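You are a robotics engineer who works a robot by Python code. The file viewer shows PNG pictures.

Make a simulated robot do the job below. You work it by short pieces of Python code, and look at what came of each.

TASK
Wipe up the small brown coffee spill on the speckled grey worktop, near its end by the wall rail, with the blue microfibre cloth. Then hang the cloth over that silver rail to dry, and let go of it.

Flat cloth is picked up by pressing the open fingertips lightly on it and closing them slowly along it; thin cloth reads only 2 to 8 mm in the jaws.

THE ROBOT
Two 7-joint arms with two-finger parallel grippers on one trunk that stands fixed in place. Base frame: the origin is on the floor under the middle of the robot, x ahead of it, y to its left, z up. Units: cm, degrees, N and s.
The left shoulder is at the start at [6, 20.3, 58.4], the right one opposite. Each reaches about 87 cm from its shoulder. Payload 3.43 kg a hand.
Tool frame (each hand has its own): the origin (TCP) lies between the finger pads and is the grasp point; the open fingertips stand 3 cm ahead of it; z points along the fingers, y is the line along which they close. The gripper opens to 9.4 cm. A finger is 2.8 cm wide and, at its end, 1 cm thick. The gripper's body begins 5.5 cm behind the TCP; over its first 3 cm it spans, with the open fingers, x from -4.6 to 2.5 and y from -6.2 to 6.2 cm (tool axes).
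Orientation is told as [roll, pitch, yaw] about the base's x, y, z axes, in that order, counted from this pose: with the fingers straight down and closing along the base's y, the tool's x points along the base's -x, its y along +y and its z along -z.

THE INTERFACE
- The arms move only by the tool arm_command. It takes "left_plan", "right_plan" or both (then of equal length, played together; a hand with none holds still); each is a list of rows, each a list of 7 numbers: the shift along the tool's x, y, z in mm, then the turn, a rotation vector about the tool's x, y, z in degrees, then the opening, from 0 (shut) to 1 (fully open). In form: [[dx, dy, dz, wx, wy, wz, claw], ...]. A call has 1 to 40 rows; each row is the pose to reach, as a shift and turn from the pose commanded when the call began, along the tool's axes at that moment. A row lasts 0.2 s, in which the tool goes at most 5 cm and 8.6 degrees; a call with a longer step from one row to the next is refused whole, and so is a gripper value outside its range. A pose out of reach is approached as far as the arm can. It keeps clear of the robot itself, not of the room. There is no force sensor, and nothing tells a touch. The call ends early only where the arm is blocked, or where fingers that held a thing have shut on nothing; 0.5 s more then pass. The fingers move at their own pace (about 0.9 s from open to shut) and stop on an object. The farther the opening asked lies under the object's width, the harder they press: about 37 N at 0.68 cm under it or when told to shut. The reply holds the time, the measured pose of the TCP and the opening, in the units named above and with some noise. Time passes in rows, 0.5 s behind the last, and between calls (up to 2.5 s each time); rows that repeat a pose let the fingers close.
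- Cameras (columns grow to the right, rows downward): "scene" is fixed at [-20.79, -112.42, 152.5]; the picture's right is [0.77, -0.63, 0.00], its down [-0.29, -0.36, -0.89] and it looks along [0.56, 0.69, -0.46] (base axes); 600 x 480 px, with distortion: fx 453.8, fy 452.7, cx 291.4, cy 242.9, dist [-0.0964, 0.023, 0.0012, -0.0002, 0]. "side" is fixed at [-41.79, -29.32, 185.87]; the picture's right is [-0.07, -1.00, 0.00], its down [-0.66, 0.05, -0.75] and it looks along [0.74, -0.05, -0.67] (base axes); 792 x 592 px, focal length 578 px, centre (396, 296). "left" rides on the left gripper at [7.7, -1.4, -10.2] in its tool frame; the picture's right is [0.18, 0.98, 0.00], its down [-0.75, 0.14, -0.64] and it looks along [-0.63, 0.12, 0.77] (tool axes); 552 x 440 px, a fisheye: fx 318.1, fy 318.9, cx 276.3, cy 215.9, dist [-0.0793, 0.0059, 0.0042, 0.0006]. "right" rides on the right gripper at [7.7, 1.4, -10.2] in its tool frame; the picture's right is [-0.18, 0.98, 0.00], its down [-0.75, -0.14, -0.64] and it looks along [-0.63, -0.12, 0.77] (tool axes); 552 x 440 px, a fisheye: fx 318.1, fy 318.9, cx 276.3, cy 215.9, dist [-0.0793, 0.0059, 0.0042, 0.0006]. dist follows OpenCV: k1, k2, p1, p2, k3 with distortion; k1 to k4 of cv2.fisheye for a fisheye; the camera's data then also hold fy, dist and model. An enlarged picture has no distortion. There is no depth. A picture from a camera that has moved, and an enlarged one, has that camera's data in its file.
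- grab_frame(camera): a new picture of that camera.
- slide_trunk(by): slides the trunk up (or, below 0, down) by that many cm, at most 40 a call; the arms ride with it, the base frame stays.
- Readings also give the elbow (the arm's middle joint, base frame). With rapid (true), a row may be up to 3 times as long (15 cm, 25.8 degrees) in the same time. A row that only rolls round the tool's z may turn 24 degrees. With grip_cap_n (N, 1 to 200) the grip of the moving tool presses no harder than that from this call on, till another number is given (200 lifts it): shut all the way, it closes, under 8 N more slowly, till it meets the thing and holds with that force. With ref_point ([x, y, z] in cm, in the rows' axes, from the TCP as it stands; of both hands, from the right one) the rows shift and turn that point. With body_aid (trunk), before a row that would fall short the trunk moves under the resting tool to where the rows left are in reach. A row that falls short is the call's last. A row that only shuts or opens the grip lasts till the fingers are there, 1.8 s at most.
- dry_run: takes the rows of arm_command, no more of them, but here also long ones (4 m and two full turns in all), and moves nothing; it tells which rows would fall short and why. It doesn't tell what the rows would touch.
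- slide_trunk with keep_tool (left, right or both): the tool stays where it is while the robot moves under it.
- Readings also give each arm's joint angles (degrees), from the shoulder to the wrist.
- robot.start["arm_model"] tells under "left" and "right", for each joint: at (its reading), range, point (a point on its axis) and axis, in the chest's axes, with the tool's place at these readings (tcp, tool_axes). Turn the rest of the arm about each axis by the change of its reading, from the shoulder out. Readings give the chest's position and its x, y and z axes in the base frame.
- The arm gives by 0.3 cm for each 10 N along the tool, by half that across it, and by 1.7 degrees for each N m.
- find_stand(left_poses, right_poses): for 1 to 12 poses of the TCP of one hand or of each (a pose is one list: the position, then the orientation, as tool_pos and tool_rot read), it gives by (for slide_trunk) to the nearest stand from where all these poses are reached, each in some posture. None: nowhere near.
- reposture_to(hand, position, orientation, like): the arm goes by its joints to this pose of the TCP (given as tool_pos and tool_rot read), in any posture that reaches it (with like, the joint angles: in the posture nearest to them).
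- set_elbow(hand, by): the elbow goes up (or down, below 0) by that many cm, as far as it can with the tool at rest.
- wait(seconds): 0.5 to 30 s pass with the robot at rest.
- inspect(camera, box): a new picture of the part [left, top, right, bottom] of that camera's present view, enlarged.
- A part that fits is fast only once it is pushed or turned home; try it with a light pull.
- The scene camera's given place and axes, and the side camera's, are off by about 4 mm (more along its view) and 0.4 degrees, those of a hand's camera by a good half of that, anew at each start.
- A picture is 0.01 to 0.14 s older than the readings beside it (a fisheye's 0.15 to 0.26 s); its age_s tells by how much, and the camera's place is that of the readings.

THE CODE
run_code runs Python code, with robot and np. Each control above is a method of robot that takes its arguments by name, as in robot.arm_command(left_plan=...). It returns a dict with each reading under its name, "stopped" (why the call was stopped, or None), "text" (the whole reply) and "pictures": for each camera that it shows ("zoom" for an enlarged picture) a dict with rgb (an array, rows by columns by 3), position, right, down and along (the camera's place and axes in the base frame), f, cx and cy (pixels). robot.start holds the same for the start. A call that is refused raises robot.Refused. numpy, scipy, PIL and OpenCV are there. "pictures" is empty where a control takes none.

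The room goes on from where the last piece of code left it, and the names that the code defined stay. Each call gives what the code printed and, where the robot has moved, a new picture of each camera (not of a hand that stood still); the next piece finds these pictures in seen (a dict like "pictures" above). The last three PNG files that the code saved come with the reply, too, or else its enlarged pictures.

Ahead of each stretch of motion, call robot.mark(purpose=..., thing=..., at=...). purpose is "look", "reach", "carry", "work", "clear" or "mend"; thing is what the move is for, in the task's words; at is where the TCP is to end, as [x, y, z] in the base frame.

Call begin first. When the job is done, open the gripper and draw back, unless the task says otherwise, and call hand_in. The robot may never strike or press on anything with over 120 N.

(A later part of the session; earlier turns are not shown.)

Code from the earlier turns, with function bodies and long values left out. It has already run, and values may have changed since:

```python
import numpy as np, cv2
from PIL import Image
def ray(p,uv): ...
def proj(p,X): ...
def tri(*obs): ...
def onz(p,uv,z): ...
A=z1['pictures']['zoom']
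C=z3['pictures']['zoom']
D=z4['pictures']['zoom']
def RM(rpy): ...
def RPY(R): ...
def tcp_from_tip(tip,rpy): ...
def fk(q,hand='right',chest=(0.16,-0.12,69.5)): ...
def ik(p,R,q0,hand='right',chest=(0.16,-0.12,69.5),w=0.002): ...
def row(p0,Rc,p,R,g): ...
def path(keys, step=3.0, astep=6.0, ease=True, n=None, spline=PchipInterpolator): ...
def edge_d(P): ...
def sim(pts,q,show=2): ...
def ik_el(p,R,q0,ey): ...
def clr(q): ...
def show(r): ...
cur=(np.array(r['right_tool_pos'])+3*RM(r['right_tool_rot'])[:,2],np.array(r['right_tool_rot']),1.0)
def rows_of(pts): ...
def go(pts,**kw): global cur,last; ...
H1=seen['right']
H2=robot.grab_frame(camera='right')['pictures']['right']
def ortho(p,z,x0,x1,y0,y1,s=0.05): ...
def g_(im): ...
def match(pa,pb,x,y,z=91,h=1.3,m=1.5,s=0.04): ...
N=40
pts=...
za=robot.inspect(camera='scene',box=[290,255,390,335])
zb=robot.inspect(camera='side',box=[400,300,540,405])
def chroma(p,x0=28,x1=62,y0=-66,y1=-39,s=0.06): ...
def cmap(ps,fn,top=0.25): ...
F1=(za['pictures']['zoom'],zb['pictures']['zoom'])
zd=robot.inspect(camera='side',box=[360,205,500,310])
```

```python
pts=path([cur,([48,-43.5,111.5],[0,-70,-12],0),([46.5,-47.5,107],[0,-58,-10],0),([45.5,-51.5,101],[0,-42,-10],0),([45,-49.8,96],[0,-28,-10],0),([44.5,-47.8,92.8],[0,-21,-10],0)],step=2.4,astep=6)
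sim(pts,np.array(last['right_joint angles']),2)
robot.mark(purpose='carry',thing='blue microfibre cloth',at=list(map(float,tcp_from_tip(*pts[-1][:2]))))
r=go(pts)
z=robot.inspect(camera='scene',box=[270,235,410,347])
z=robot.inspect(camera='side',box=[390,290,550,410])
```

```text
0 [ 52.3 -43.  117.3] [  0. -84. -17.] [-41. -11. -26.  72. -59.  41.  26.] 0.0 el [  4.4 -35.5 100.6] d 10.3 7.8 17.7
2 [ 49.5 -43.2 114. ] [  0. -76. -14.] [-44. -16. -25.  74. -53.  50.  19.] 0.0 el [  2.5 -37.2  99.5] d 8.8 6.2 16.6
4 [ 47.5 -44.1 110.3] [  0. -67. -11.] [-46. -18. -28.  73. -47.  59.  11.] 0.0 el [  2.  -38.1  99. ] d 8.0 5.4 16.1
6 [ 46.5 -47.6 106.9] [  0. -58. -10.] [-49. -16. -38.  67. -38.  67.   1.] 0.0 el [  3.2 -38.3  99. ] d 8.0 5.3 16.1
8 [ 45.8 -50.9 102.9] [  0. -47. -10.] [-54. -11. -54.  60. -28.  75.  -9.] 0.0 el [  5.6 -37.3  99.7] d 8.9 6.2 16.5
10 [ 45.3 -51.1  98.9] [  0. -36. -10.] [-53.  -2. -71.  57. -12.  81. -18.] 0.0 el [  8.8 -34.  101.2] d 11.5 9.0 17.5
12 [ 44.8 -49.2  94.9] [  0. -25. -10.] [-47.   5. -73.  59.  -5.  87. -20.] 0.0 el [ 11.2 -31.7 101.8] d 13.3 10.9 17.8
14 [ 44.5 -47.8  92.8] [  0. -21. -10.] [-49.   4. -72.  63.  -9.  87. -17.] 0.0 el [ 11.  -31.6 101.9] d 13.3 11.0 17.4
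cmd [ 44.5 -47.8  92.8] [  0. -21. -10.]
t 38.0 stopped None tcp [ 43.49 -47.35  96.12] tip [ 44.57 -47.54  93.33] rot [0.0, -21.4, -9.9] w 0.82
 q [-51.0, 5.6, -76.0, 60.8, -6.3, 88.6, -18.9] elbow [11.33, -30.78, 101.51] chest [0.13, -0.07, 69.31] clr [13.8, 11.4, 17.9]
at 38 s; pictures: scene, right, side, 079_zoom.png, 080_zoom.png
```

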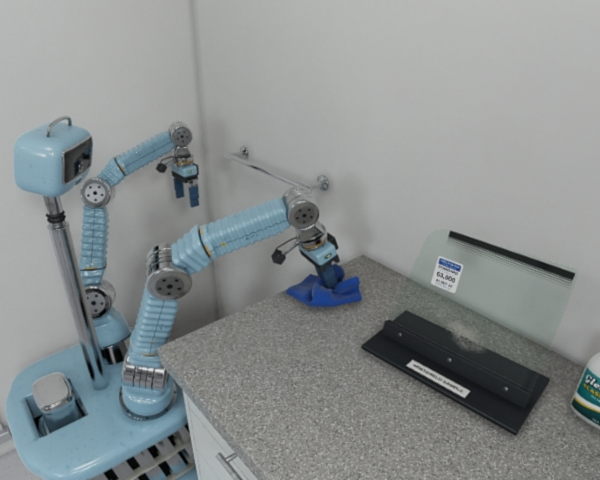

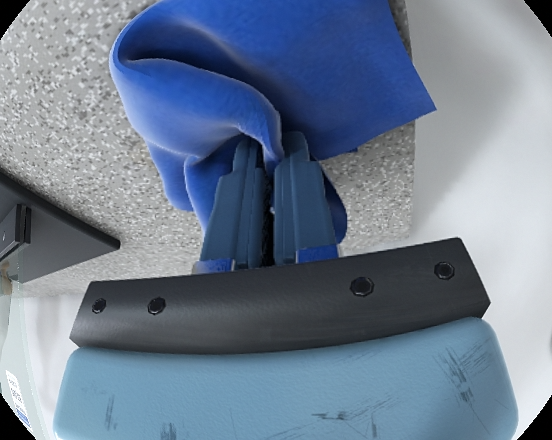

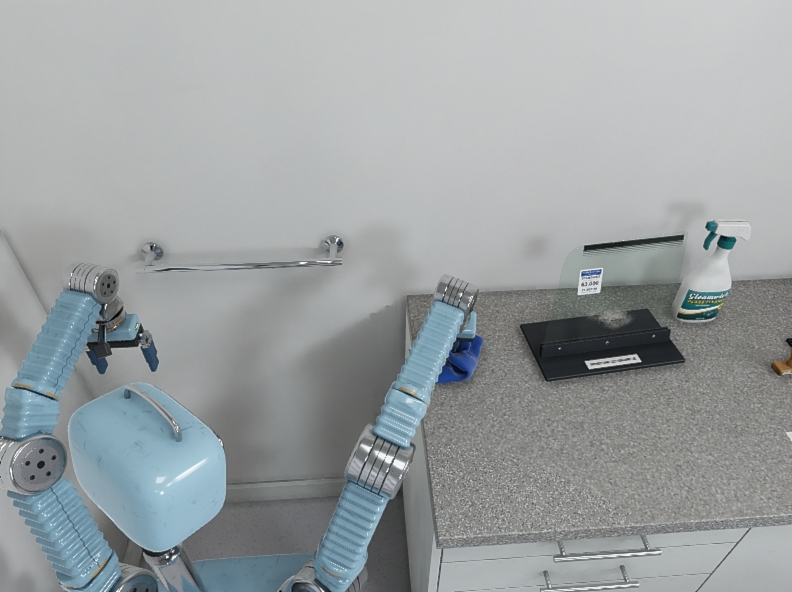

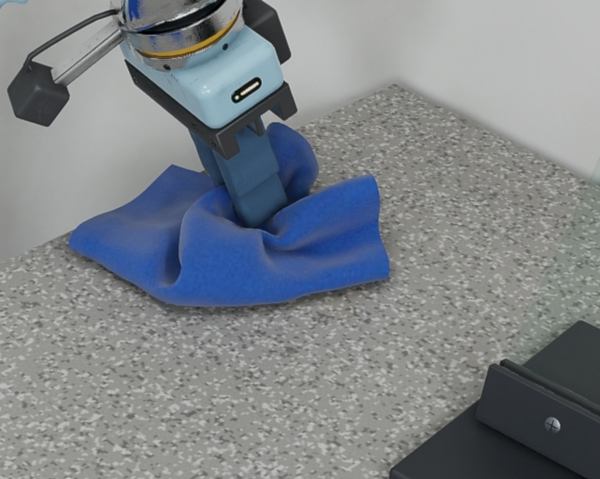

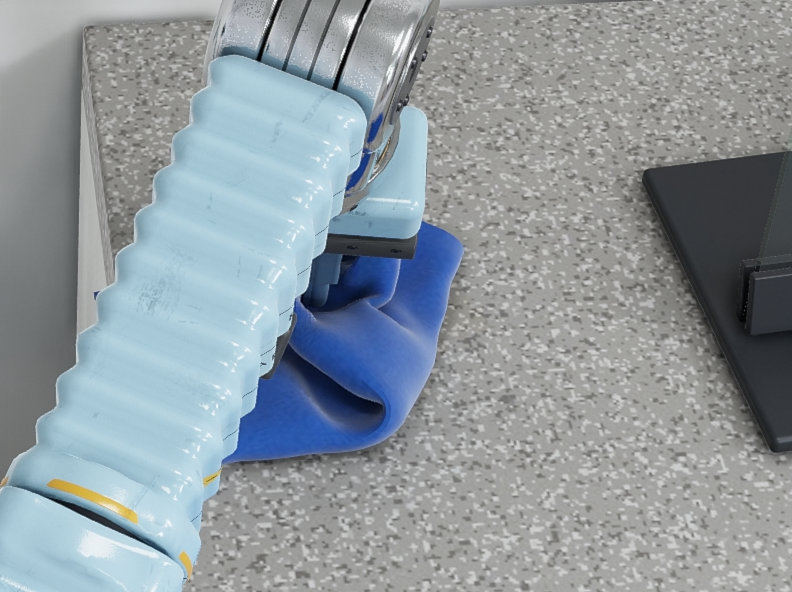

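```python
def minclr(pts):
    q=np.array(last['right_joint angles']);m=np.array([99.,99,99])
    for t,rr,g in pts:
        q,e=ik(tcp_from_tip(t,rr),RM(rr),q);m=np.minimum(m,clr(q))
    return m,q
def safe_go(pts,lim=6.8,**kw):
    m,q=minclr(pts);print('min clearance',m,q.round(0))
    assert m[1]>=lim and m[0]>=8.5
    return go(pts,**kw)
def wp(x,y,z):
    rr=np.hypot(x-6,y+20.4)
    pit=np.interp(rr,[48,58],[-21,-29])
    return ([x,y,z+(-21-pit)*0.015],[0,pit,np.interp(y,[-56,-47.8],[-17,-10])],0)
def strokes(ends,z,n=6):
    pts=[]
    for (xa,ya),(xb,yb) in zip(ends[:-1],ends[1:]):
        k=max(3,int(round(n*np.hypot(xb-xa,yb-ya)/13)))
        for i in range(1,k+1):
            u=i/k;c=(1-np.cos(np.pi*u))/2
            pts.append(wp(xa+(xb-xa)*c,ya+(yb-ya)*u,z))
    return pts
pts=strokes([(44.5,-47.8),(39.5,-46),(50.5,-47),(38.5,-48.4),(52.3,-49.8),(38.5,-51.2),(52.3,-52.5)],92.9)
print(len(pts))
robot.mark(purpose='work',thing='coffee spill',at=list(map(float,tcp_from_tip(*pts[-1][:2]))))
r=safe_go(pts)
z=robot.inspect(camera='scene',box=[270,235,410,347])
z=robot.inspect(camera='side',box=[390,290,550,410])
```

```text
32
min clearance [ 8.3  5.5 15. ] [ -6.  18. -46.  44.   8.  85. -22.]
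Traceback (most recent call last):
  File "code20", line 26, in <module>
    r=safe_go(pts)
  File "code20", line 9, in safe_go
    assert m[1]>=lim and m[0]>=8.5
           ^^^^^^^^^^^^^^^^^^^^^^^
AssertionError
at 38 s; pictures: none, as the robot has not moved
```

```python
ends=[(44.5,-47.8),(39.5,-46),(50.5,-47),(38.5,-48.4),(52.3,-49.8),(38.5,-51.2),(52.3,-52.5)]
for pn,pf,y0_,y1_ in [(-21,-29,-10,-17),(-12,-27,-10,-12),(-10,-26,-10,-10),(-14,-27,-10,-10),(-12,-27,-5,-5)]:
    def wp(x,y,z):
        rr=np.hypot(x-6,y+20.4)
        pit=np.interp(rr,[42,57],[pn,pf])
        return ([x,y,z+(-21-pit)*0.018],[0,pit,np.interp(y,[-56,-47.8],[y1_,y0_])],0)
    print(pn,pf,y0_,y1_,minclr(strokes(ends,92.9)))
```

```text
-21 -29 -10 -17 (array([ 8.4,  5.7, 15.1]), array([ -7.93911902,  17.4237503 , -46.44663174,  45.8537305 ,
         7.20983133,  83.53548277, -22.19266649]))
-12 -27 -10 -12 (array([10.1,  8.8, 14.7]), array([ -5.71635182,  21.99200002, -52.66502778,  39.19735463,
        15.74743269,  89.90690193, -27.47516312]))
-10 -26 -10 -10 (array([ 9.5,  9. , 14.2]), array([ -3.8940548 ,  24.09894515, -54.84634026,  35.7195224 ,
        19.51055574,  93.04334204, -29.27718625]))
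-14 -27 -10 -10 (array([ 9.9,  7.8, 14.6]), array([ -4.27556703,  21.67854717, -50.15694581,  38.8638969 ,
        14.96492104,  90.09693947, -28.19594103]))
-12 -27 -5 -5 (array([ 9. ,  8.5, 14.1]), array([ -1.49757898,  23.33415359, -51.56153023,  35.69378252,
        20.31270125,  93.13974904, -34.05784702]))
at 38 s; pictures: none, as the robot has not moved
```

```python
pn,pf,y0_,y1_=-13,-27,-10,-14
pts=strokes(ends,92.9)
robot.mark(purpose='work',thing='coffee spill',at=list(map(float,tcp_from_tip(*pts[-1][:2]))))
r=safe_go(pts)
z=robot.inspect(camera='scene',box=[270,235,410,347])
z=robot.inspect(camera='side',box=[390,290,550,410])
```

```text
min clearance [10.3  8.3 14.8] [ -6.  22. -52.  40.  14.  89. -26.]
cmd [ 52.3 -52.5  93. ] [  0.  -26.4 -12.3]
t 44.9 stopped None tcp [ 50.61 -52.13  95.94] tip [ 51.9  -52.4   93.25] rot [0.0, -26.1, -12.0] w 0.82
 q [-10.2, 24.6, -67.1, 38.1, 25.4, 92.3, -29.9] elbow [21.77, -31.51, 98.24] chest [0.13, -0.06, 69.31] clr [10.8, 10.1, 15.0]
at 45 s; pictures: scene, right, side, 084_zoom.png, 085_zoom.png
```

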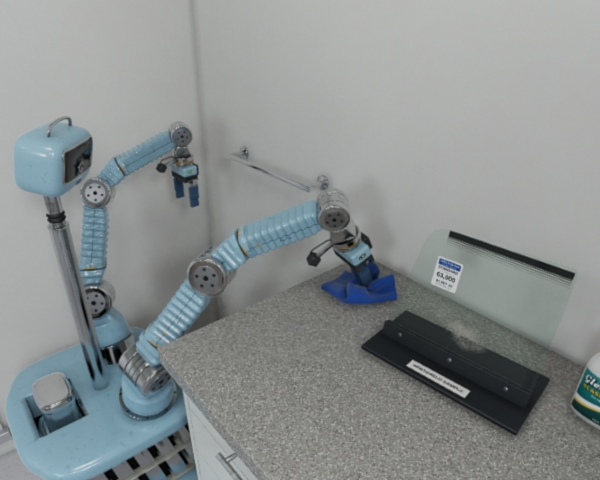

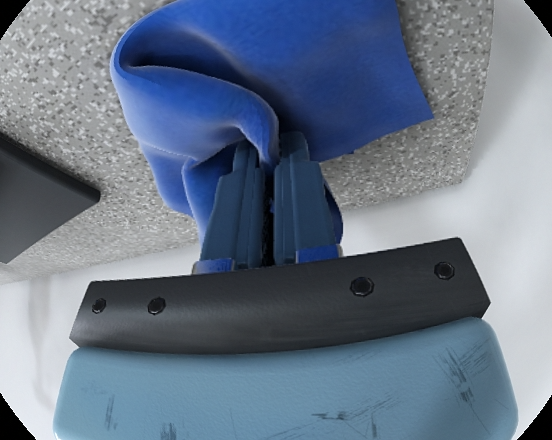

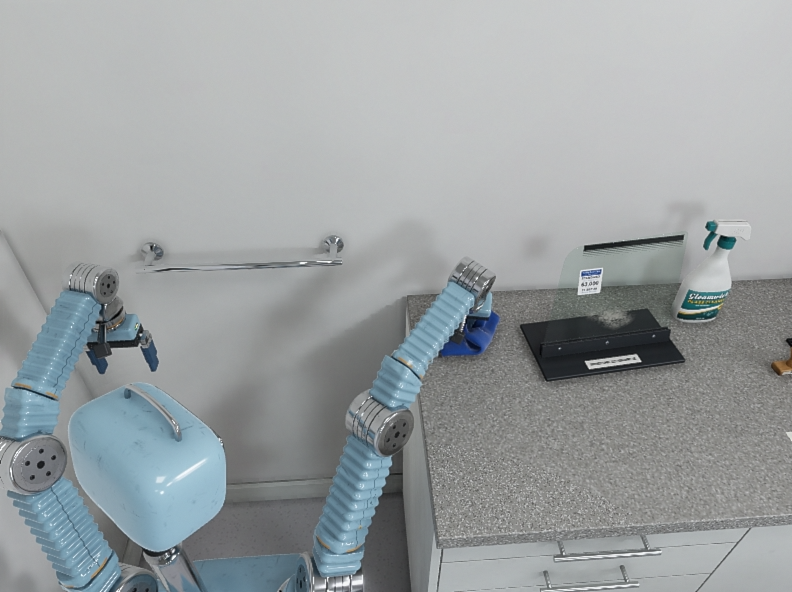

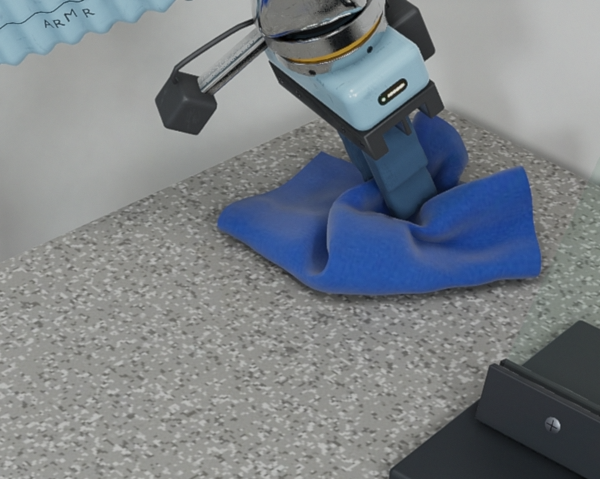

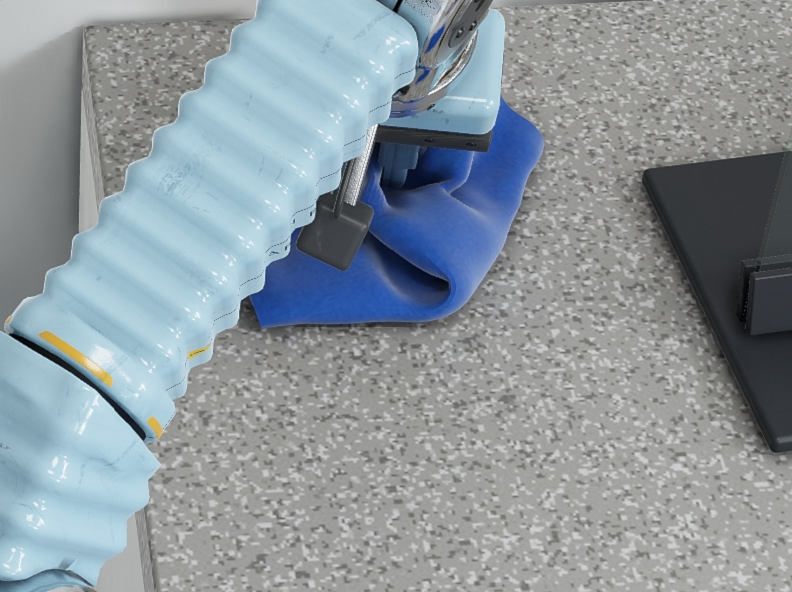

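```python
G1=z['pictures']['zoom']
pts=strokes([(52.3,-52.5),(39.5,-53.8),(49,-55.2),(36,-56.6)],92.85)
robot.mark(purpose='work',thing='coffee spill',at=list(map(float,tcp_from_tip(*pts[-1][:2]))))
r=safe_go(pts)
za=robot.inspect(camera='scene',box=[280,245,400,341])
zb=robot.inspect(camera='side',box=[390,290,550,410])
cmap([G1,za['pictures']['zoom'],zb['pictures']['zoom']],'film.png')
Image.fromarray(za['pictures']['zoom']['rgb']).save('a.png');Image.fromarray(zb['pictures']['zoom']['rgb']).save('b.png')
```

```text
min clearance [10.6  9.2 14.9] [-35.   2. -74.  57.  -6.  94. -30.]
cmd [ 36.   -56.6   92.79] [  0.  -17.7 -14. ]
t 48.4 stopped None tcp [ 34.98 -56.21  96.01] tip [ 35.89 -56.43  93.16] rot [0.1, -18.1, -13.7] w 0.82
 q [-39.4, 3.5, -82.5, 54.7, -1.6, 95.4, -32.2] elbow [10.23, -33.19, 101.19] chest [0.13, -0.08, 69.29] clr [12.0, 9.7, 17.2]
max 0.053 area>.04 0.0 sum 0.0
max 1.318 area>.04 311.2 sum 305.12
max 0.905 area>.04 335.0 sum 235.94
at 48 s; pictures: scene, right, side, film.png, a.png, b.png
```

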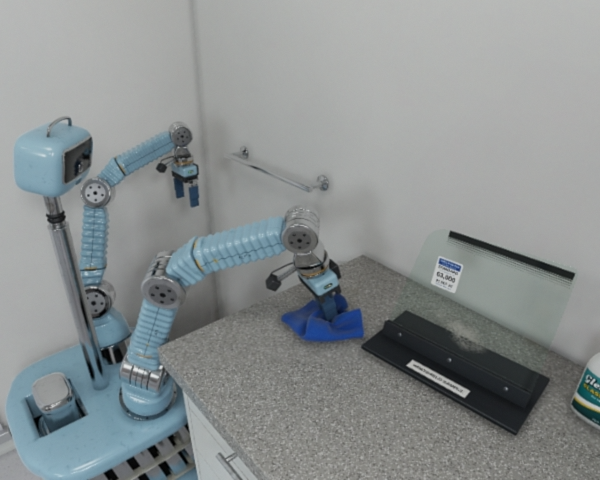

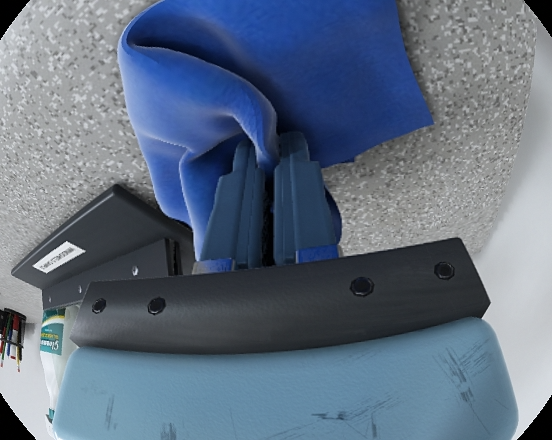

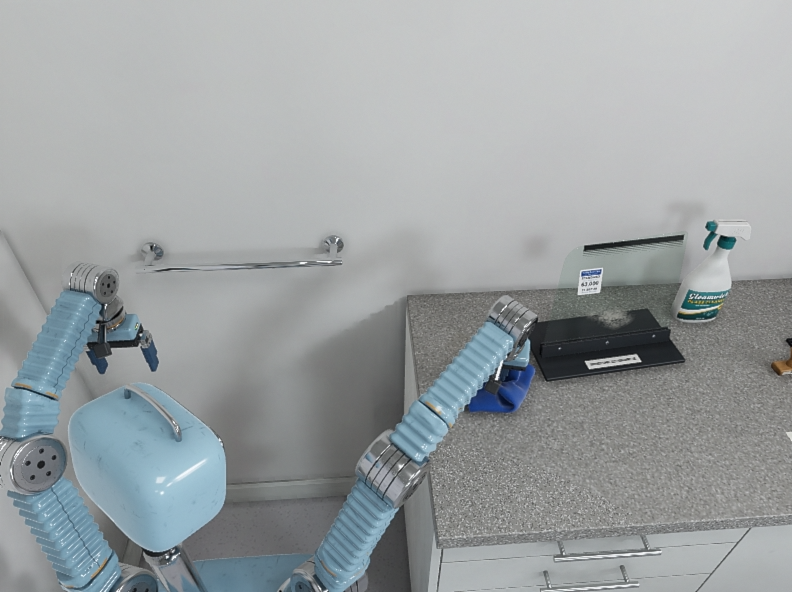

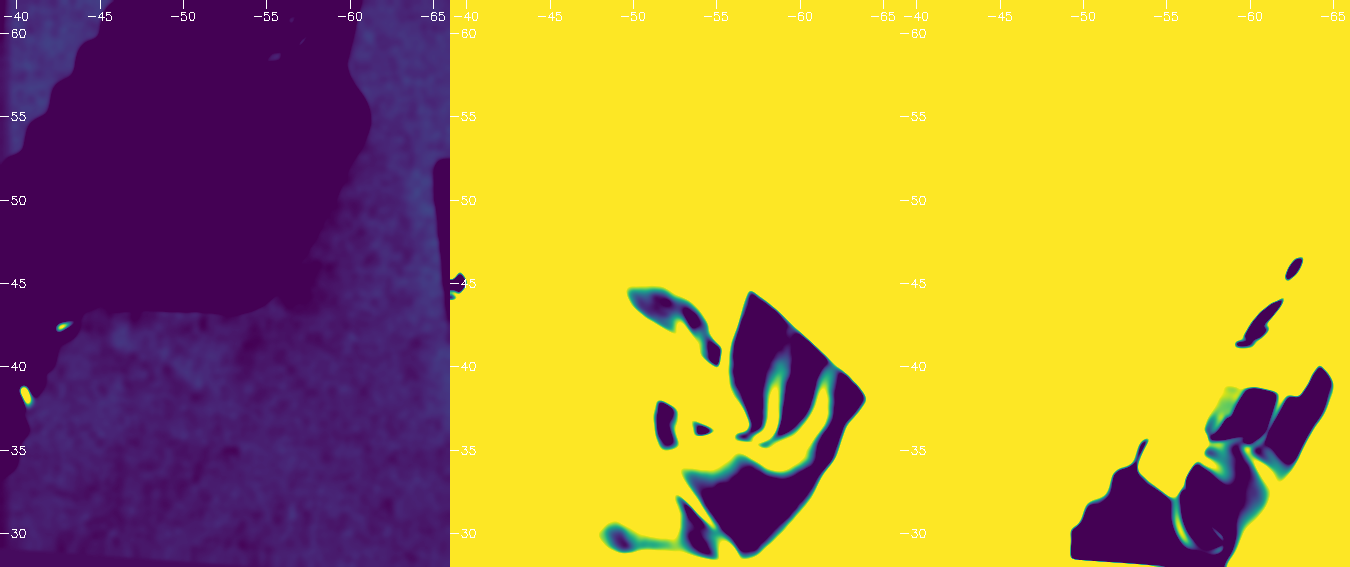

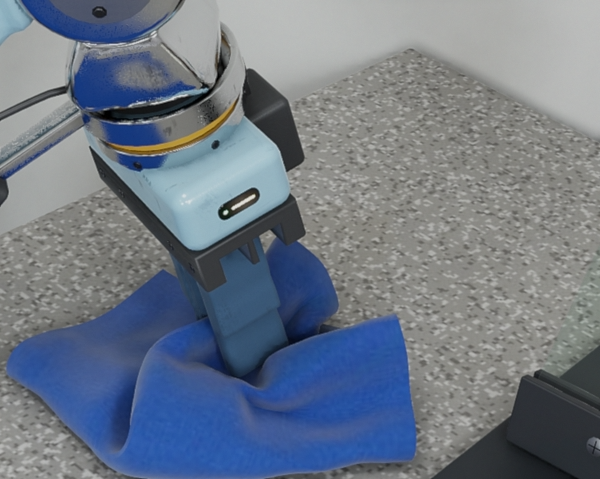

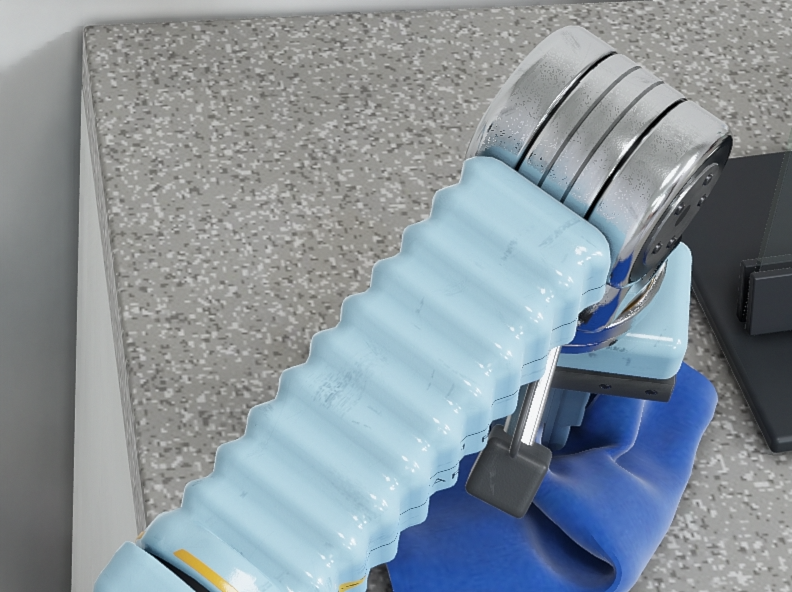

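```python
def cmap(ps,fn,top=0.15):
    out=[]
    for p in ps:
        c=chroma(p);base=np.median(c[(np.abs(c)<.12)&(c!=0)]);c=c-base
        v=cv2.applyColorMap(np.clip(c/top*255+40,0,255).astype(np.uint8),cv2.COLORMAP_VIRIDIS)[...,::-1].copy()
        for x in range(30,62,5):
            yy=int((62-x)/.06);cv2.line(v,(0,yy),(8,yy),(255,255,255));cv2.putText(v,str(x),(10,yy+4),0,.4,(255,255,255))
        for y in range(-65,-39,5):
            xx=int((-39-y)/.06);cv2.line(v,(xx,0),(xx,8),(255,255,255));cv2.putText(v,str(y),(xx-14,20),0,.4,(255,255,255))
        roi=c[130:440,70:380]
        print('max',roi.max().round(3),'area>.04',((roi>.04).sum()*.0036).round(1))
        out.append(v)
    Image.fromarray(np.hstack(out)).save(fn)
cmap([seen['right'],za['pictures']['zoom'],zb['pictures']['zoom']],'film.png')
keys=[cur,([39,-55,98],[0,-32,-15],0),([46,-49,108],[0,-56,-13],0),([51,-39,118],[0,-76,-2],0),([52,-26,126],[0,-88,12],0),([51,-14,131],[0,-98,25],0)]
sim(path(keys,step=3.5,astep=6.5),np.array(last['right_joint angles']),2)
```

```text
max 0.029 area>.04 0.0
max 0.089 area>.04 0.6
max 0.033 area>.04 0.0
0 [ 36.4 -56.4  93.6] [  0. -20. -14.] [-43.  -1. -77.  57. -10.  93. -26.] 0.0 el [  8.6 -34.4 101. ] d 11.2 8.7 16.8
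2 [ 38.6 -55.2  97.4] [  0. -31. -15.] [-42.  -9. -58.  58. -22.  88. -15.] 0.0 el [  5.6 -36.4 100.2] d 9.6 7.0 16.6
4 [ 42.2 -52.7 102.5] [  0. -43. -14.] [-42. -12. -46.  59. -28.  80.  -8.] 0.0 el [  4.5 -36.7 100. ] d 9.3 6.7 16.9
6 [ 45.9 -49.1 107.8] [  0. -56. -13.] [-43. -12. -38.  61. -32.  70.  -2.] 0.0 el [  4.5 -36.4 100.2] d 9.6 7.0 17.4
8 [ 48.9 -44.7 112.9] [  0. -66.  -9.] [-46. -11. -34.  61. -33.  62.   0.] 0.0 el [  5.1 -35.8 100.5] d 10.1 7.5 18.0
10 [ 50.9 -39.5 117.6] [  0. -75.  -3.] [-49.  -9. -33.  59. -30.  55.  -1.] 0.0 el [  6.1 -35.  100.9] d 10.8 8.2 18.8
12 [ 51.6 -33.7 121.7] [  0. -82.   4.] [-52.  -6. -32.  56. -27.  51.  -3.] 0.0 el [  7.2 -33.7 101.4] d 11.8 9.3 19.9
14 [ 52.  -27.4 125.3] [  0. -87.  11.] [-55.  -2. -31.  53. -21.  48.  -5.] 0.0 el [  8.5 -31.8 102.1] d 13.4 10.9 21.4
16 [ 51.8 -20.9 128.4] [  0. -92.  18.] [-56.   1. -29.  51. -15.  43.  -7.] 0.0 el [  9.5 -30.1 102.5] d 14.8 12.3 22.7
18 [ 51.2 -15.2 130.6] [  0. -97.  24.] [-57.   4. -27.  50. -10.  39.  -9.] 0.0 el [ 10.3 -28.7 102.9] d 16.0 13.4 23.9
19 [ 51. -14. 131.] [  0. -98.  25.] [-58.   4. -26.  50.  -9.  38.  -9.] 0.0 el [ 10.4 -28.4 102.9] d 16.2 13.6 24.2
at 48 s; pictures: film.png
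```

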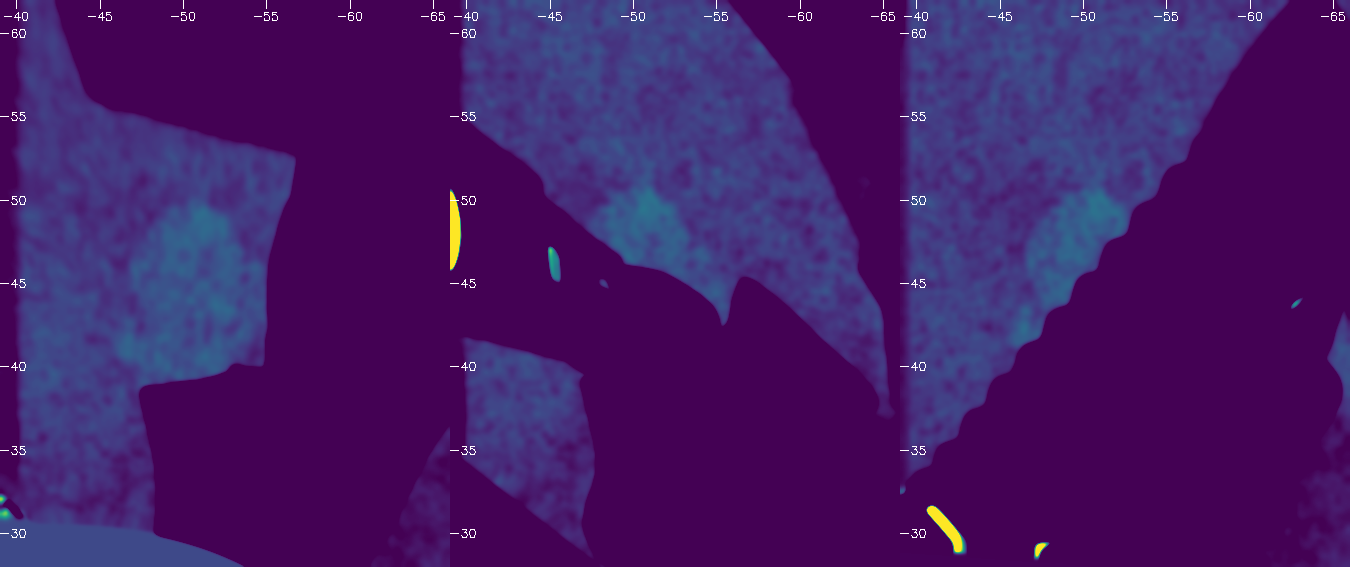

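```python
pts=strokes([(36,-56.6),(51,-53.6),(39.5,-52.6),(53.5,-51.4),(40,-50.4),(53.5,-49.8),(39,-46.6),(51.5,-46.6)],92.78,n=5.4)
print(len(pts))
robot.mark(purpose='work',thing='coffee spill',at=list(map(float,tcp_from_tip(*pts[-1][:2]))))
r=safe_go(pts)
za=robot.inspect(camera='scene',box=[280,245,400,341])
zb=robot.inspect(camera='side',box=[390,290,550,410])
cmap([r['pictures']['right'],za['pictures']['zoom'],zb['pictures']['zoom']],'film.png')
Image.fromarray(za['pictures']['zoom']['rgb']).save('a.png')
```

```text
40
min clearance [10.9  8.4 14.8] [-23.  17. -57.  50.   6.  88. -21.]
cmd [ 51.5  -46.6   92.81] [  0.  -22.8 -10. ]
t 56.9 stopped None tcp [ 50.18 -46.33  96.02] tip [ 51.32 -46.54  93.25] rot [-0.2, -22.7, -10.1] w 0.83
 q [-28.9, 22.0, -74.0, 48.5, 16.9, 90.9, -26.1] elbow [19.65, -27.54, 100.27] chest [0.14, -0.06, 69.35] clr [14.9, 13.6, 17.8]
Traceback (most recent call last):
  File "code25", line 8, in <module>
    cmap([r['pictures']['right'],za['pictures']['zoom'],zb['pictures']['zoom']],'film.png')
          ~~~~~~~~~~~~~^^^^^^^^^
KeyError: 'right'
at 57 s; pictures: scene, right, side, 094_zoom.png, 095_zoom.png
```

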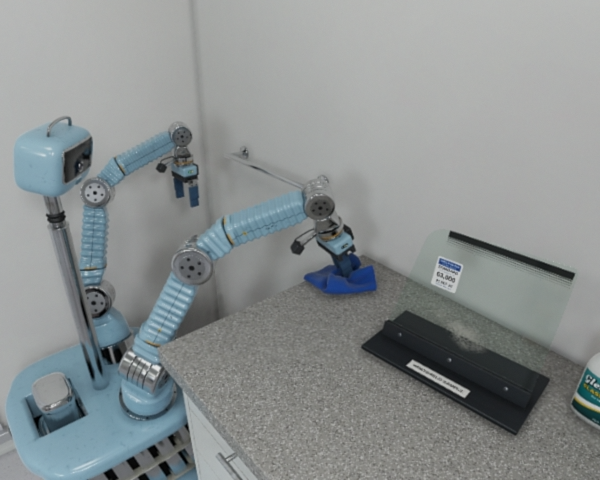

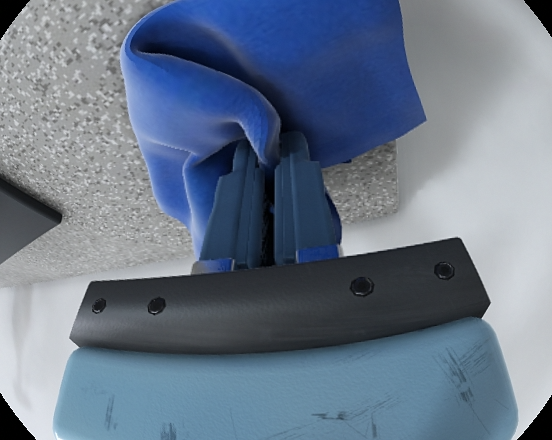

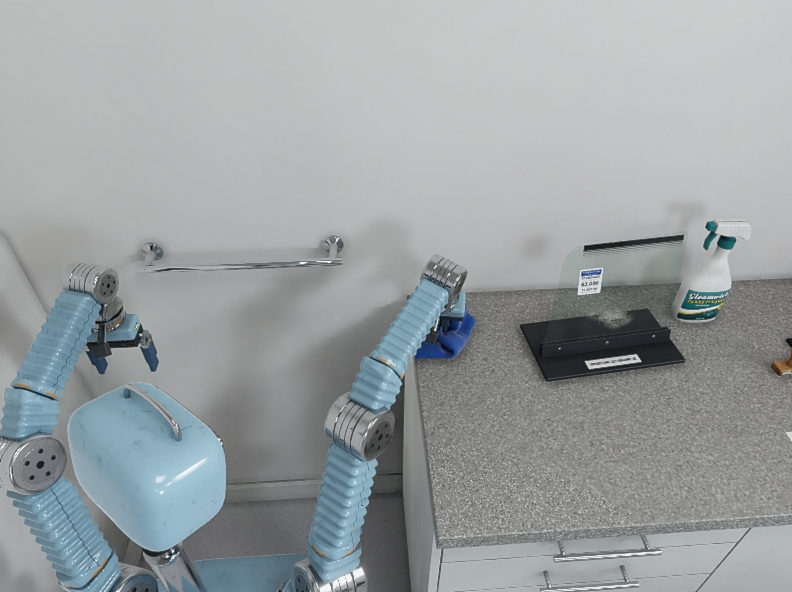

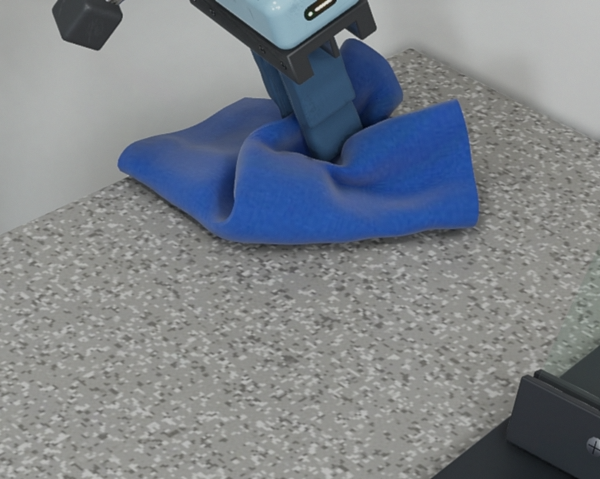

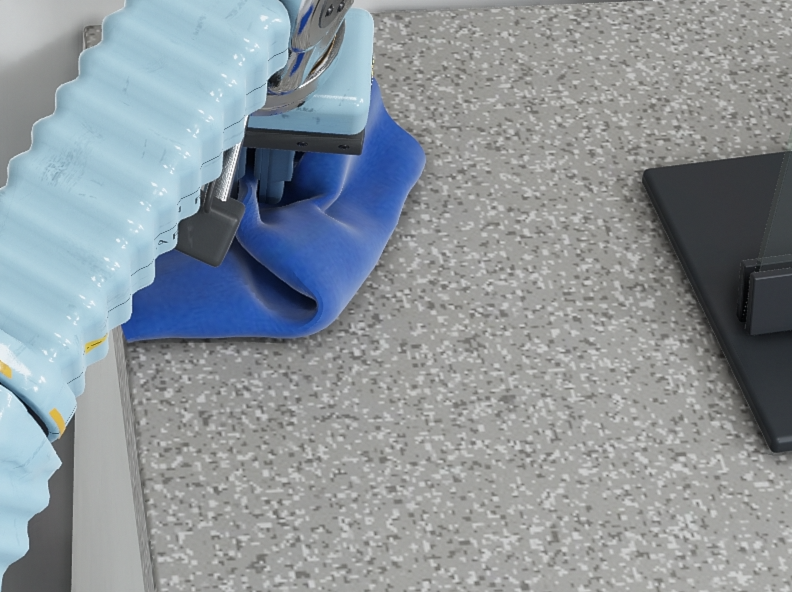

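```python
cmap([seen['right'],za['pictures']['zoom'],zb['pictures']['zoom']],'film.png')
print('rose',tri((H1,(538,330)),(C,(703,180)),(D,(515,290))),proj(H1,[64.3,-22.8,107.4]),proj(H2,[64.3,-22.8,107.4]))
print('corner',onz(seen['right'],(398,211),91.05))
keys=[cur,([51.5,-46,99],[0,-37,-10],0),([51,-42,110],[0,-61,-6],0),([50,-31,121],[0,-84,8],0),([50.5,-16,129],[0,-104,30],0),([54,-5,132],[0,-118,46],0)]
pts=path(keys,step=3.6,astep=6.5)
qq=sim(pts,np.array(last['right_joint angles']),2)
print(robot.dry_run(right_plan=rows_of(pts))['text'])
qq=sim(path([keys[-1],([62,-3,131.3],[0,-127,46],0),([61.5,-3,124],[0,-106,50],0),([60.5,-3,117],[0,-90,52],0)]),qq,2)
```

```text
max 0.095 area>.04 0.3
max 0.018 area>.04 0.0
max 0.017 area>.04 0.0
rose (array([ 64.55, -22.78, 107.42]), [0.08, 0.01, 0.07]) [[538.13146578 329.43371485]] [[538.80421794 368.33167779]]
corner [ 63.98 -39.99  91.05]
0 [ 51.5 -46.6  93.8] [  0. -25. -10.] [-32.  21. -75.  51.  16.  88. -26.] 0.0 el [ 18.9 -27.7 100.8] d 15.3 13.7 18.0
2 [ 51.5 -46.1  98.5] [  0. -36. -10.] [-46.  14. -80.  54.  10.  79. -22.] 0.0 el [ 14.8 -28.  102.1] d 15.9 13.7 19.5
4 [ 51.3 -44.6 104.4] [  0. -49.  -9.] [-66.  -2. -69.  58. -19.  71.  -7.] 0.0 el [  9.2 -33.2 101.5] d 12.1 9.7 18.4
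6 [ 51.  -41.9 110.1] [  0. -61.  -6.] [-65. -10. -49.  61. -37.  65.   2.] 0.0 el [  6.9 -36.4 100.2] d 9.6 7.0 17.6
8 [ 50.4 -37.3 115.7] [  0. -73.  -0.] [-66. -14. -39.  64. -43.  59.   6.] 0.0 el [  6.  -37.5  99.6] d 8.8 6.1 17.4
10 [ 50.  -31.4 120.7] [  0. -83.   7.] [-70. -14. -35.  66. -43.  50.   6.] 0.0 el [  6.  -37.6  99.5] d 8.6 5.9 17.6
12 [ 50.1 -25.2 124.7] [  0. -92.  16.] [-76. -13. -38.  66. -37.  40.   3.] 0.0 el [  7.  -36.9  99.9] d 9.2 6.6 18.1
14 [ 50.4 -18.5 128. ] [   0. -101.   26.] [-88. -10. -49.  65. -22.  30.  -6.] 0.0 el [  8.6 -35.4 100.6] d 10.4 7.9 19.1
16 [ 51.3 -11.9 130.4] [   0. -109.   36.] [-92.   0. -65.  64.  36.  22. -49.] 0.01 el [  9.3 -30.5 102.5] d 14.5 12.0 22.0
18 [ 53.5  -6.2 131.8] [   0. -117.   44.] [-67.  13. -54.  59.  85.  31. -79.] 0.0 el [ 12.4 -24.5 103.3] d 19.3 16.4 25.4
19 [ 54.  -5. 132.] [   0. -118.   46.] [-64.  15. -52.  58.  91.  33. -82.] 0.0 el [ 13.3 -23.5 103.2] d 20.1 17.1 26.0
every row is in reach
0 [ 55.3  -4.7 132. ] [   0. -120.   46.] [-61.  17. -50.  57.  99.  34. -87.] 0.0 el [ 14.5 -22.6 103. ] d 20.7 17.7 26.3
2 [ 60.7  -3.3 131.7] [   0. -126.   46.] [-47.  28. -46.  46. 117.  37. -95.] 0.0 el [ 20.5 -19.2 100.9] d 22.6 19.1 27.3
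4 [ 62.   -3.  130.5] [   0. -125.   46.] [-45.  30. -46.  45. 117.  38. -94.] 0.0 el [ 21.5 -18.9 100.4] d 22.6 19.1 27.1
6 [ 61.7  -3.  126.4] [   0. -113.   49.] [-49.  27. -52.  49. 100.  44. -79.] 0.0 el [ 19.9 -19.7 101.2] d 22.2 19.1 26.6
8 [ 61.3  -3.  122. ] [   0. -101.   51.] [-51.  26. -57.  51.  87.  51. -69.] 0.0 el [ 19.  -20.1 101.6] d 22.1 19.1 26.3
10 [ 60.6  -3.  117.9] [  0. -92.  52.] [-54.  25. -60.  54.  79.  57. -65.] 0.0 el [ 18.1 -20.2 102. ] d 22.1 19.1 26.2
11 [ 60.5  -3.  117. ] [  0. -90.  52.] [-55.  25. -61.  55.  77.  58. -64.] 0.0 el [ 17.9 -20.2 102. ] d 22.2 19.1 26.2
at 57 s; pictures: scene, side, film.png
```

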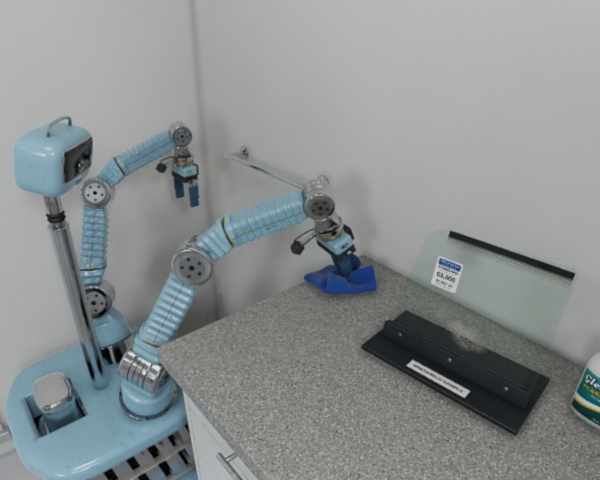

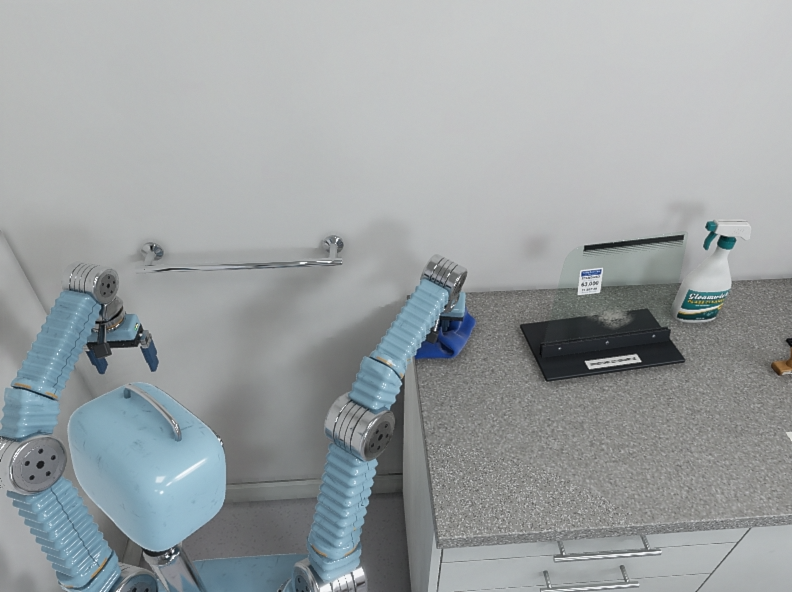

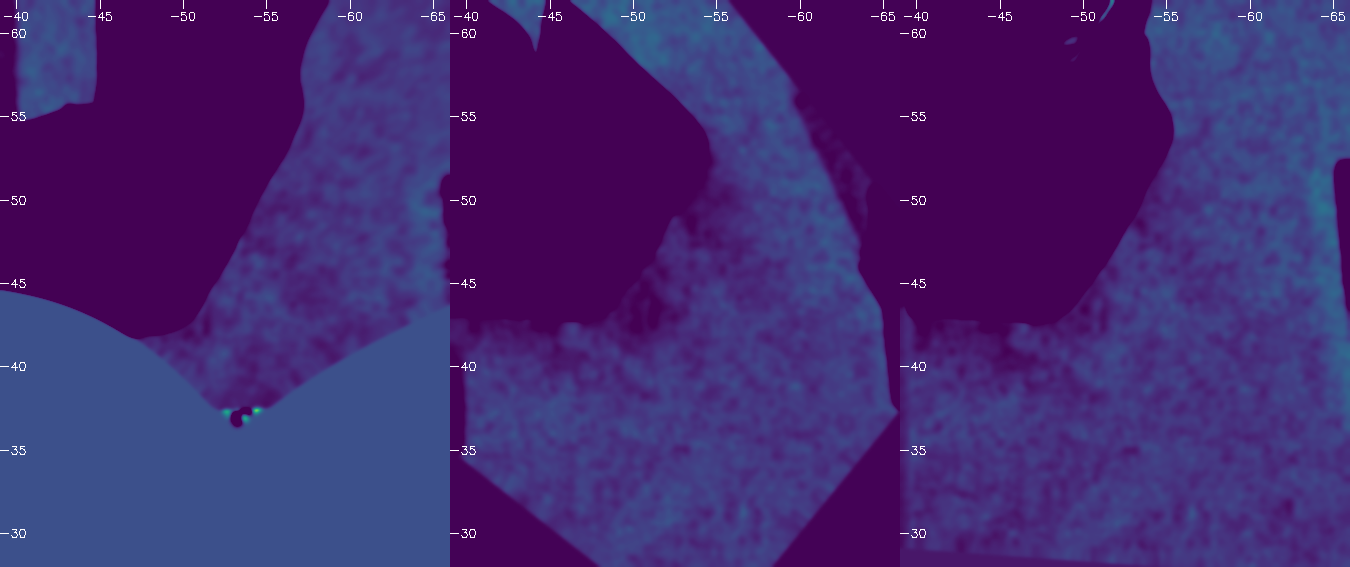

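```python
keys=[cur,([51.5,-46,99],[0,-35,-10],0),([51.5,-42,110],[0,-56,-6],0),([51.5,-31,121],[0,-77,8],0),([52,-16,129],[0,-97,30],0),([54,-5,132],[0,-114,46],0)]
pts=path(keys,step=3.6,astep=6.5)
qq=sim(pts,np.array(last['right_joint angles']),3)
robot.mark(purpose='carry',thing='blue microfibre cloth',at=list(map(float,tcp_from_tip(*pts[-1][:2]))))
r=safe_go(pts)
za=robot.inspect(camera='scene',box=[280,245,400,341])
zb=robot.inspect(camera='side',box=[390,290,550,410])
cmap([za['pictures']['zoom'],zb['pictures']['zoom']],'film.png')
def look():
    global Z1,Z2
    Z1=robot.inspect(camera='scene',box=[180,70,360,214])['pictures']['zoom']
    Z2=robot.inspect(camera='side',box=[100,130,380,340])['pictures']['zoom']
    Image.fromarray(Z1['rgb']).save('z1.png');Image.fromarray(Z2['rgb']).save('z2.png')
look()
```

```text
0 [ 51.5 -46.6  93.9] [  0. -25. -10.] [-31.  21. -75.  50.  16.  88. -26.] 0.0 el [ 19.  -27.7 100.7] d 15.2 13.7 18.0
3 [ 51.5 -45.2 102.5] [  0. -42.  -9.] [-51.  12. -81.  51.   9.  78. -20.] 0.0 el [ 13.8 -28.2 102.3] d 15.9 13.6 20.4
6 [ 51.5 -40.8 111.9] [  0. -60.  -5.] [ -87.    9. -105.   51.    6.   67.  -18.] 0.0 el [  9.7 -28.2 103. ] d 16.5 13.8 22.1
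9 [ 51.5 -32.5 119.9] [  0. -75.   6.] [-103.   11. -115.   51.   16.   59.  -23.] 0.0 el [  8.  -26.7 103.5] d 17.8 14.9 23.8
12 [ 51.7 -23.3 125.7] [  0. -87.  19.] [-107.    9. -104.   51.   21.   50.  -27.] 0.0 el [  8.1 -27.1 103.4] d 17.5 14.5 24.1
15 [ 52.2 -13.9 129.7] [   0. -100.   33.] [-87.   9. -78.  53.  41.  40. -41.] 0.0 el [  9.9 -26.1 103.4] d 18.2 15.2 24.8
18 [ 53.7  -6.  131.8] [   0. -112.   45.] [-67.  16. -58.  53.  77.  36. -67.] 0.0 el [ 13.2 -23.2 103.3] d 20.4 17.3 26.4
19 [ 54.  -5. 132.] [   0. -114.   46.] [-65.  17. -56.  53.  82.  36. -70.] 0.0 el [ 13.8 -22.7 103.2] d 20.7 17.6 26.6
min clearance [15.2 13.2 18. ] [-65.  17. -56.  53.  82.  36. -70.]
cmd [ 54.  -5. 132.] [   0. -114.   46.]
t 62.0 stopped None tcp [ 51.95  -7.07 130.74] tip [ 53.86  -5.1  131.96] rot [-179.8, -65.9, -134.3] w 0.83
 q [-61.2, 14.8, -48.5, 52.8, 76.8, 34.0, -68.8] elbow [13.84, -23.7, 102.81] chest [0.15, -0.12, 69.35] clr [19.9, 16.9, 26.0]
max 0.017 area>.04 0.0
max 0.015 area>.04 0.0
at 63 s; pictures: scene, right, side, film.png, z1.png, z2.png
```

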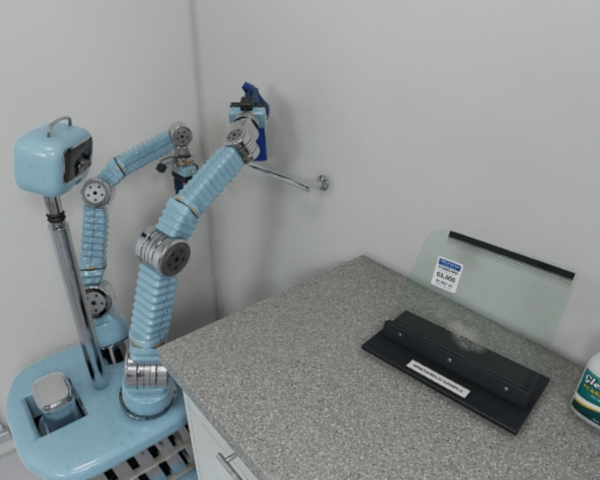

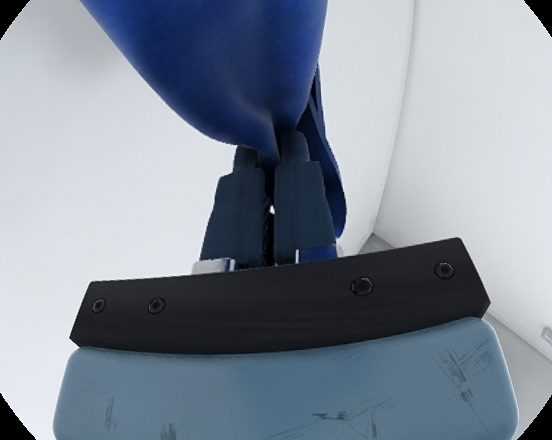

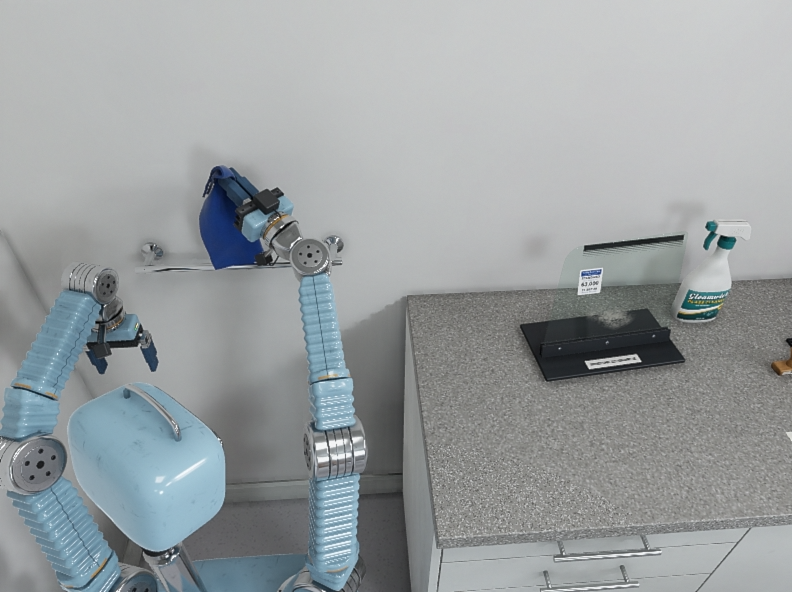

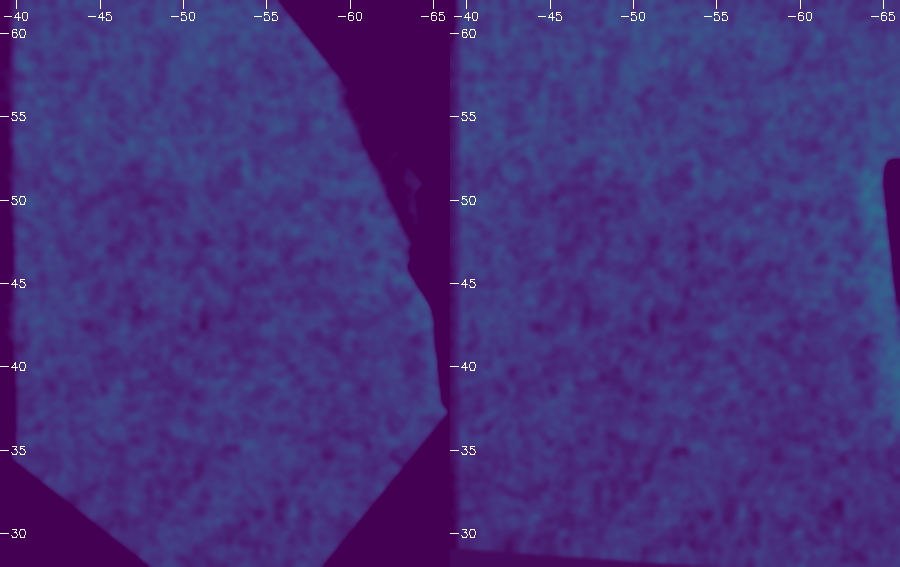

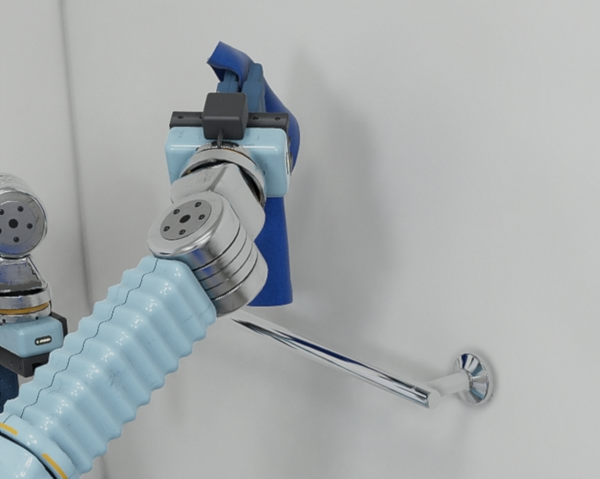

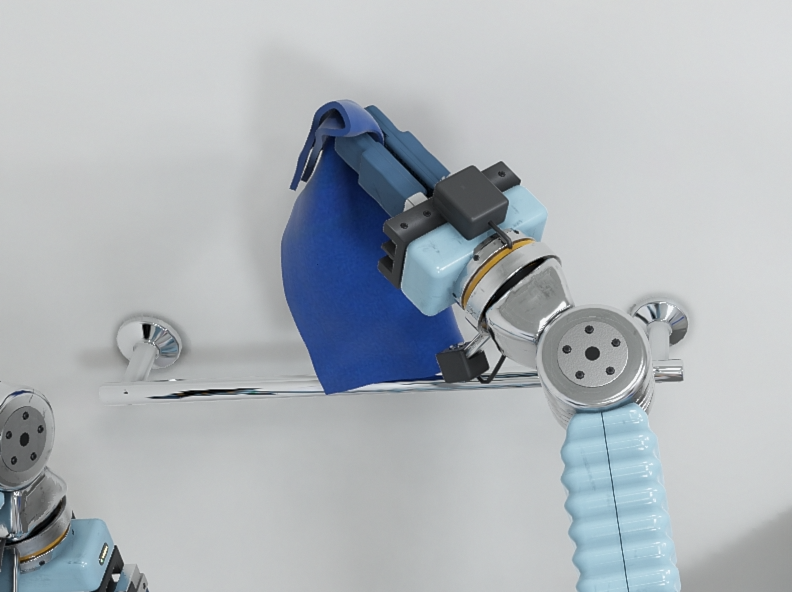

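```python
for u in [(462,372),(470,370),(465,378)]:
    print(tri((Z1,(292,303)),(Z2,u)))
for zz in (109,110,111,112,113):
    print(zz,onz(Z2,(327,394),zz),onz(Z2,(375,383),zz),onz(Z2,(440,375),zz),'|',onz(Z1,(292,303),zz),onz(Z1,(250,306),zz))
tip=np.array(last['right_tool_pos'])+3*RM(last['right_tool_rot'])[:,2]
print(tip,proj(Z1,tip),proj(Z2,tip))
a=robot.inspect(camera='scene',box=[200,76,320,172]);b=robot.inspect(camera='side',box=[165,160,325,280])
```

```text
(array([ 54.32,  -8.9 , 112.23]), [0.74, 0.74])
(array([ 53.92,  -9.55, 112.56]), [0.63, 0.63])
(array([ 53.96,  -9.17, 112.2 ]), [0.94, 0.94])
109 [ 55.35   1.76 109.  ] [ 56.42  -1.64 109.  ] [ 57.05  -6.41 109.  ] | [ 62.     0.86 109.  ] [ 58.25   2.68 109.  ]
110 [ 54.09   1.36 110.  ] [ 55.14  -2.   110.  ] [ 55.76  -6.71 110.  ] | [ 60.1   -1.75 110.  ] [5.643e+01 3.000e-02 1.100e+02]
111 [ 52.82   0.95 111.  ] [ 53.87  -2.36 111.  ] [ 54.48  -7.01 111.  ] | [ 58.2   -4.35 111.  ] [ 54.61  -2.61 111.  ]
112 [ 51.56   0.55 112.  ] [ 52.59  -2.72 112.  ] [ 53.19  -7.31 112.  ] | [ 56.29  -6.96 112.  ] [ 52.79  -5.26 112.  ]
113 [ 50.3    0.14 113.  ] [ 51.31  -3.08 113.  ] [ 51.9  -7.6 113. ] | [ 54.39  -9.56 113.  ] [ 50.98  -7.91 113.  ]
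[ 53.85510567  -5.1027718  131.96498392] [[250.24642663  75.82979768]] [[357.07578941 128.64790439]]
at 63 s; pictures: 106_zoom.png, 107_zoom.png
```

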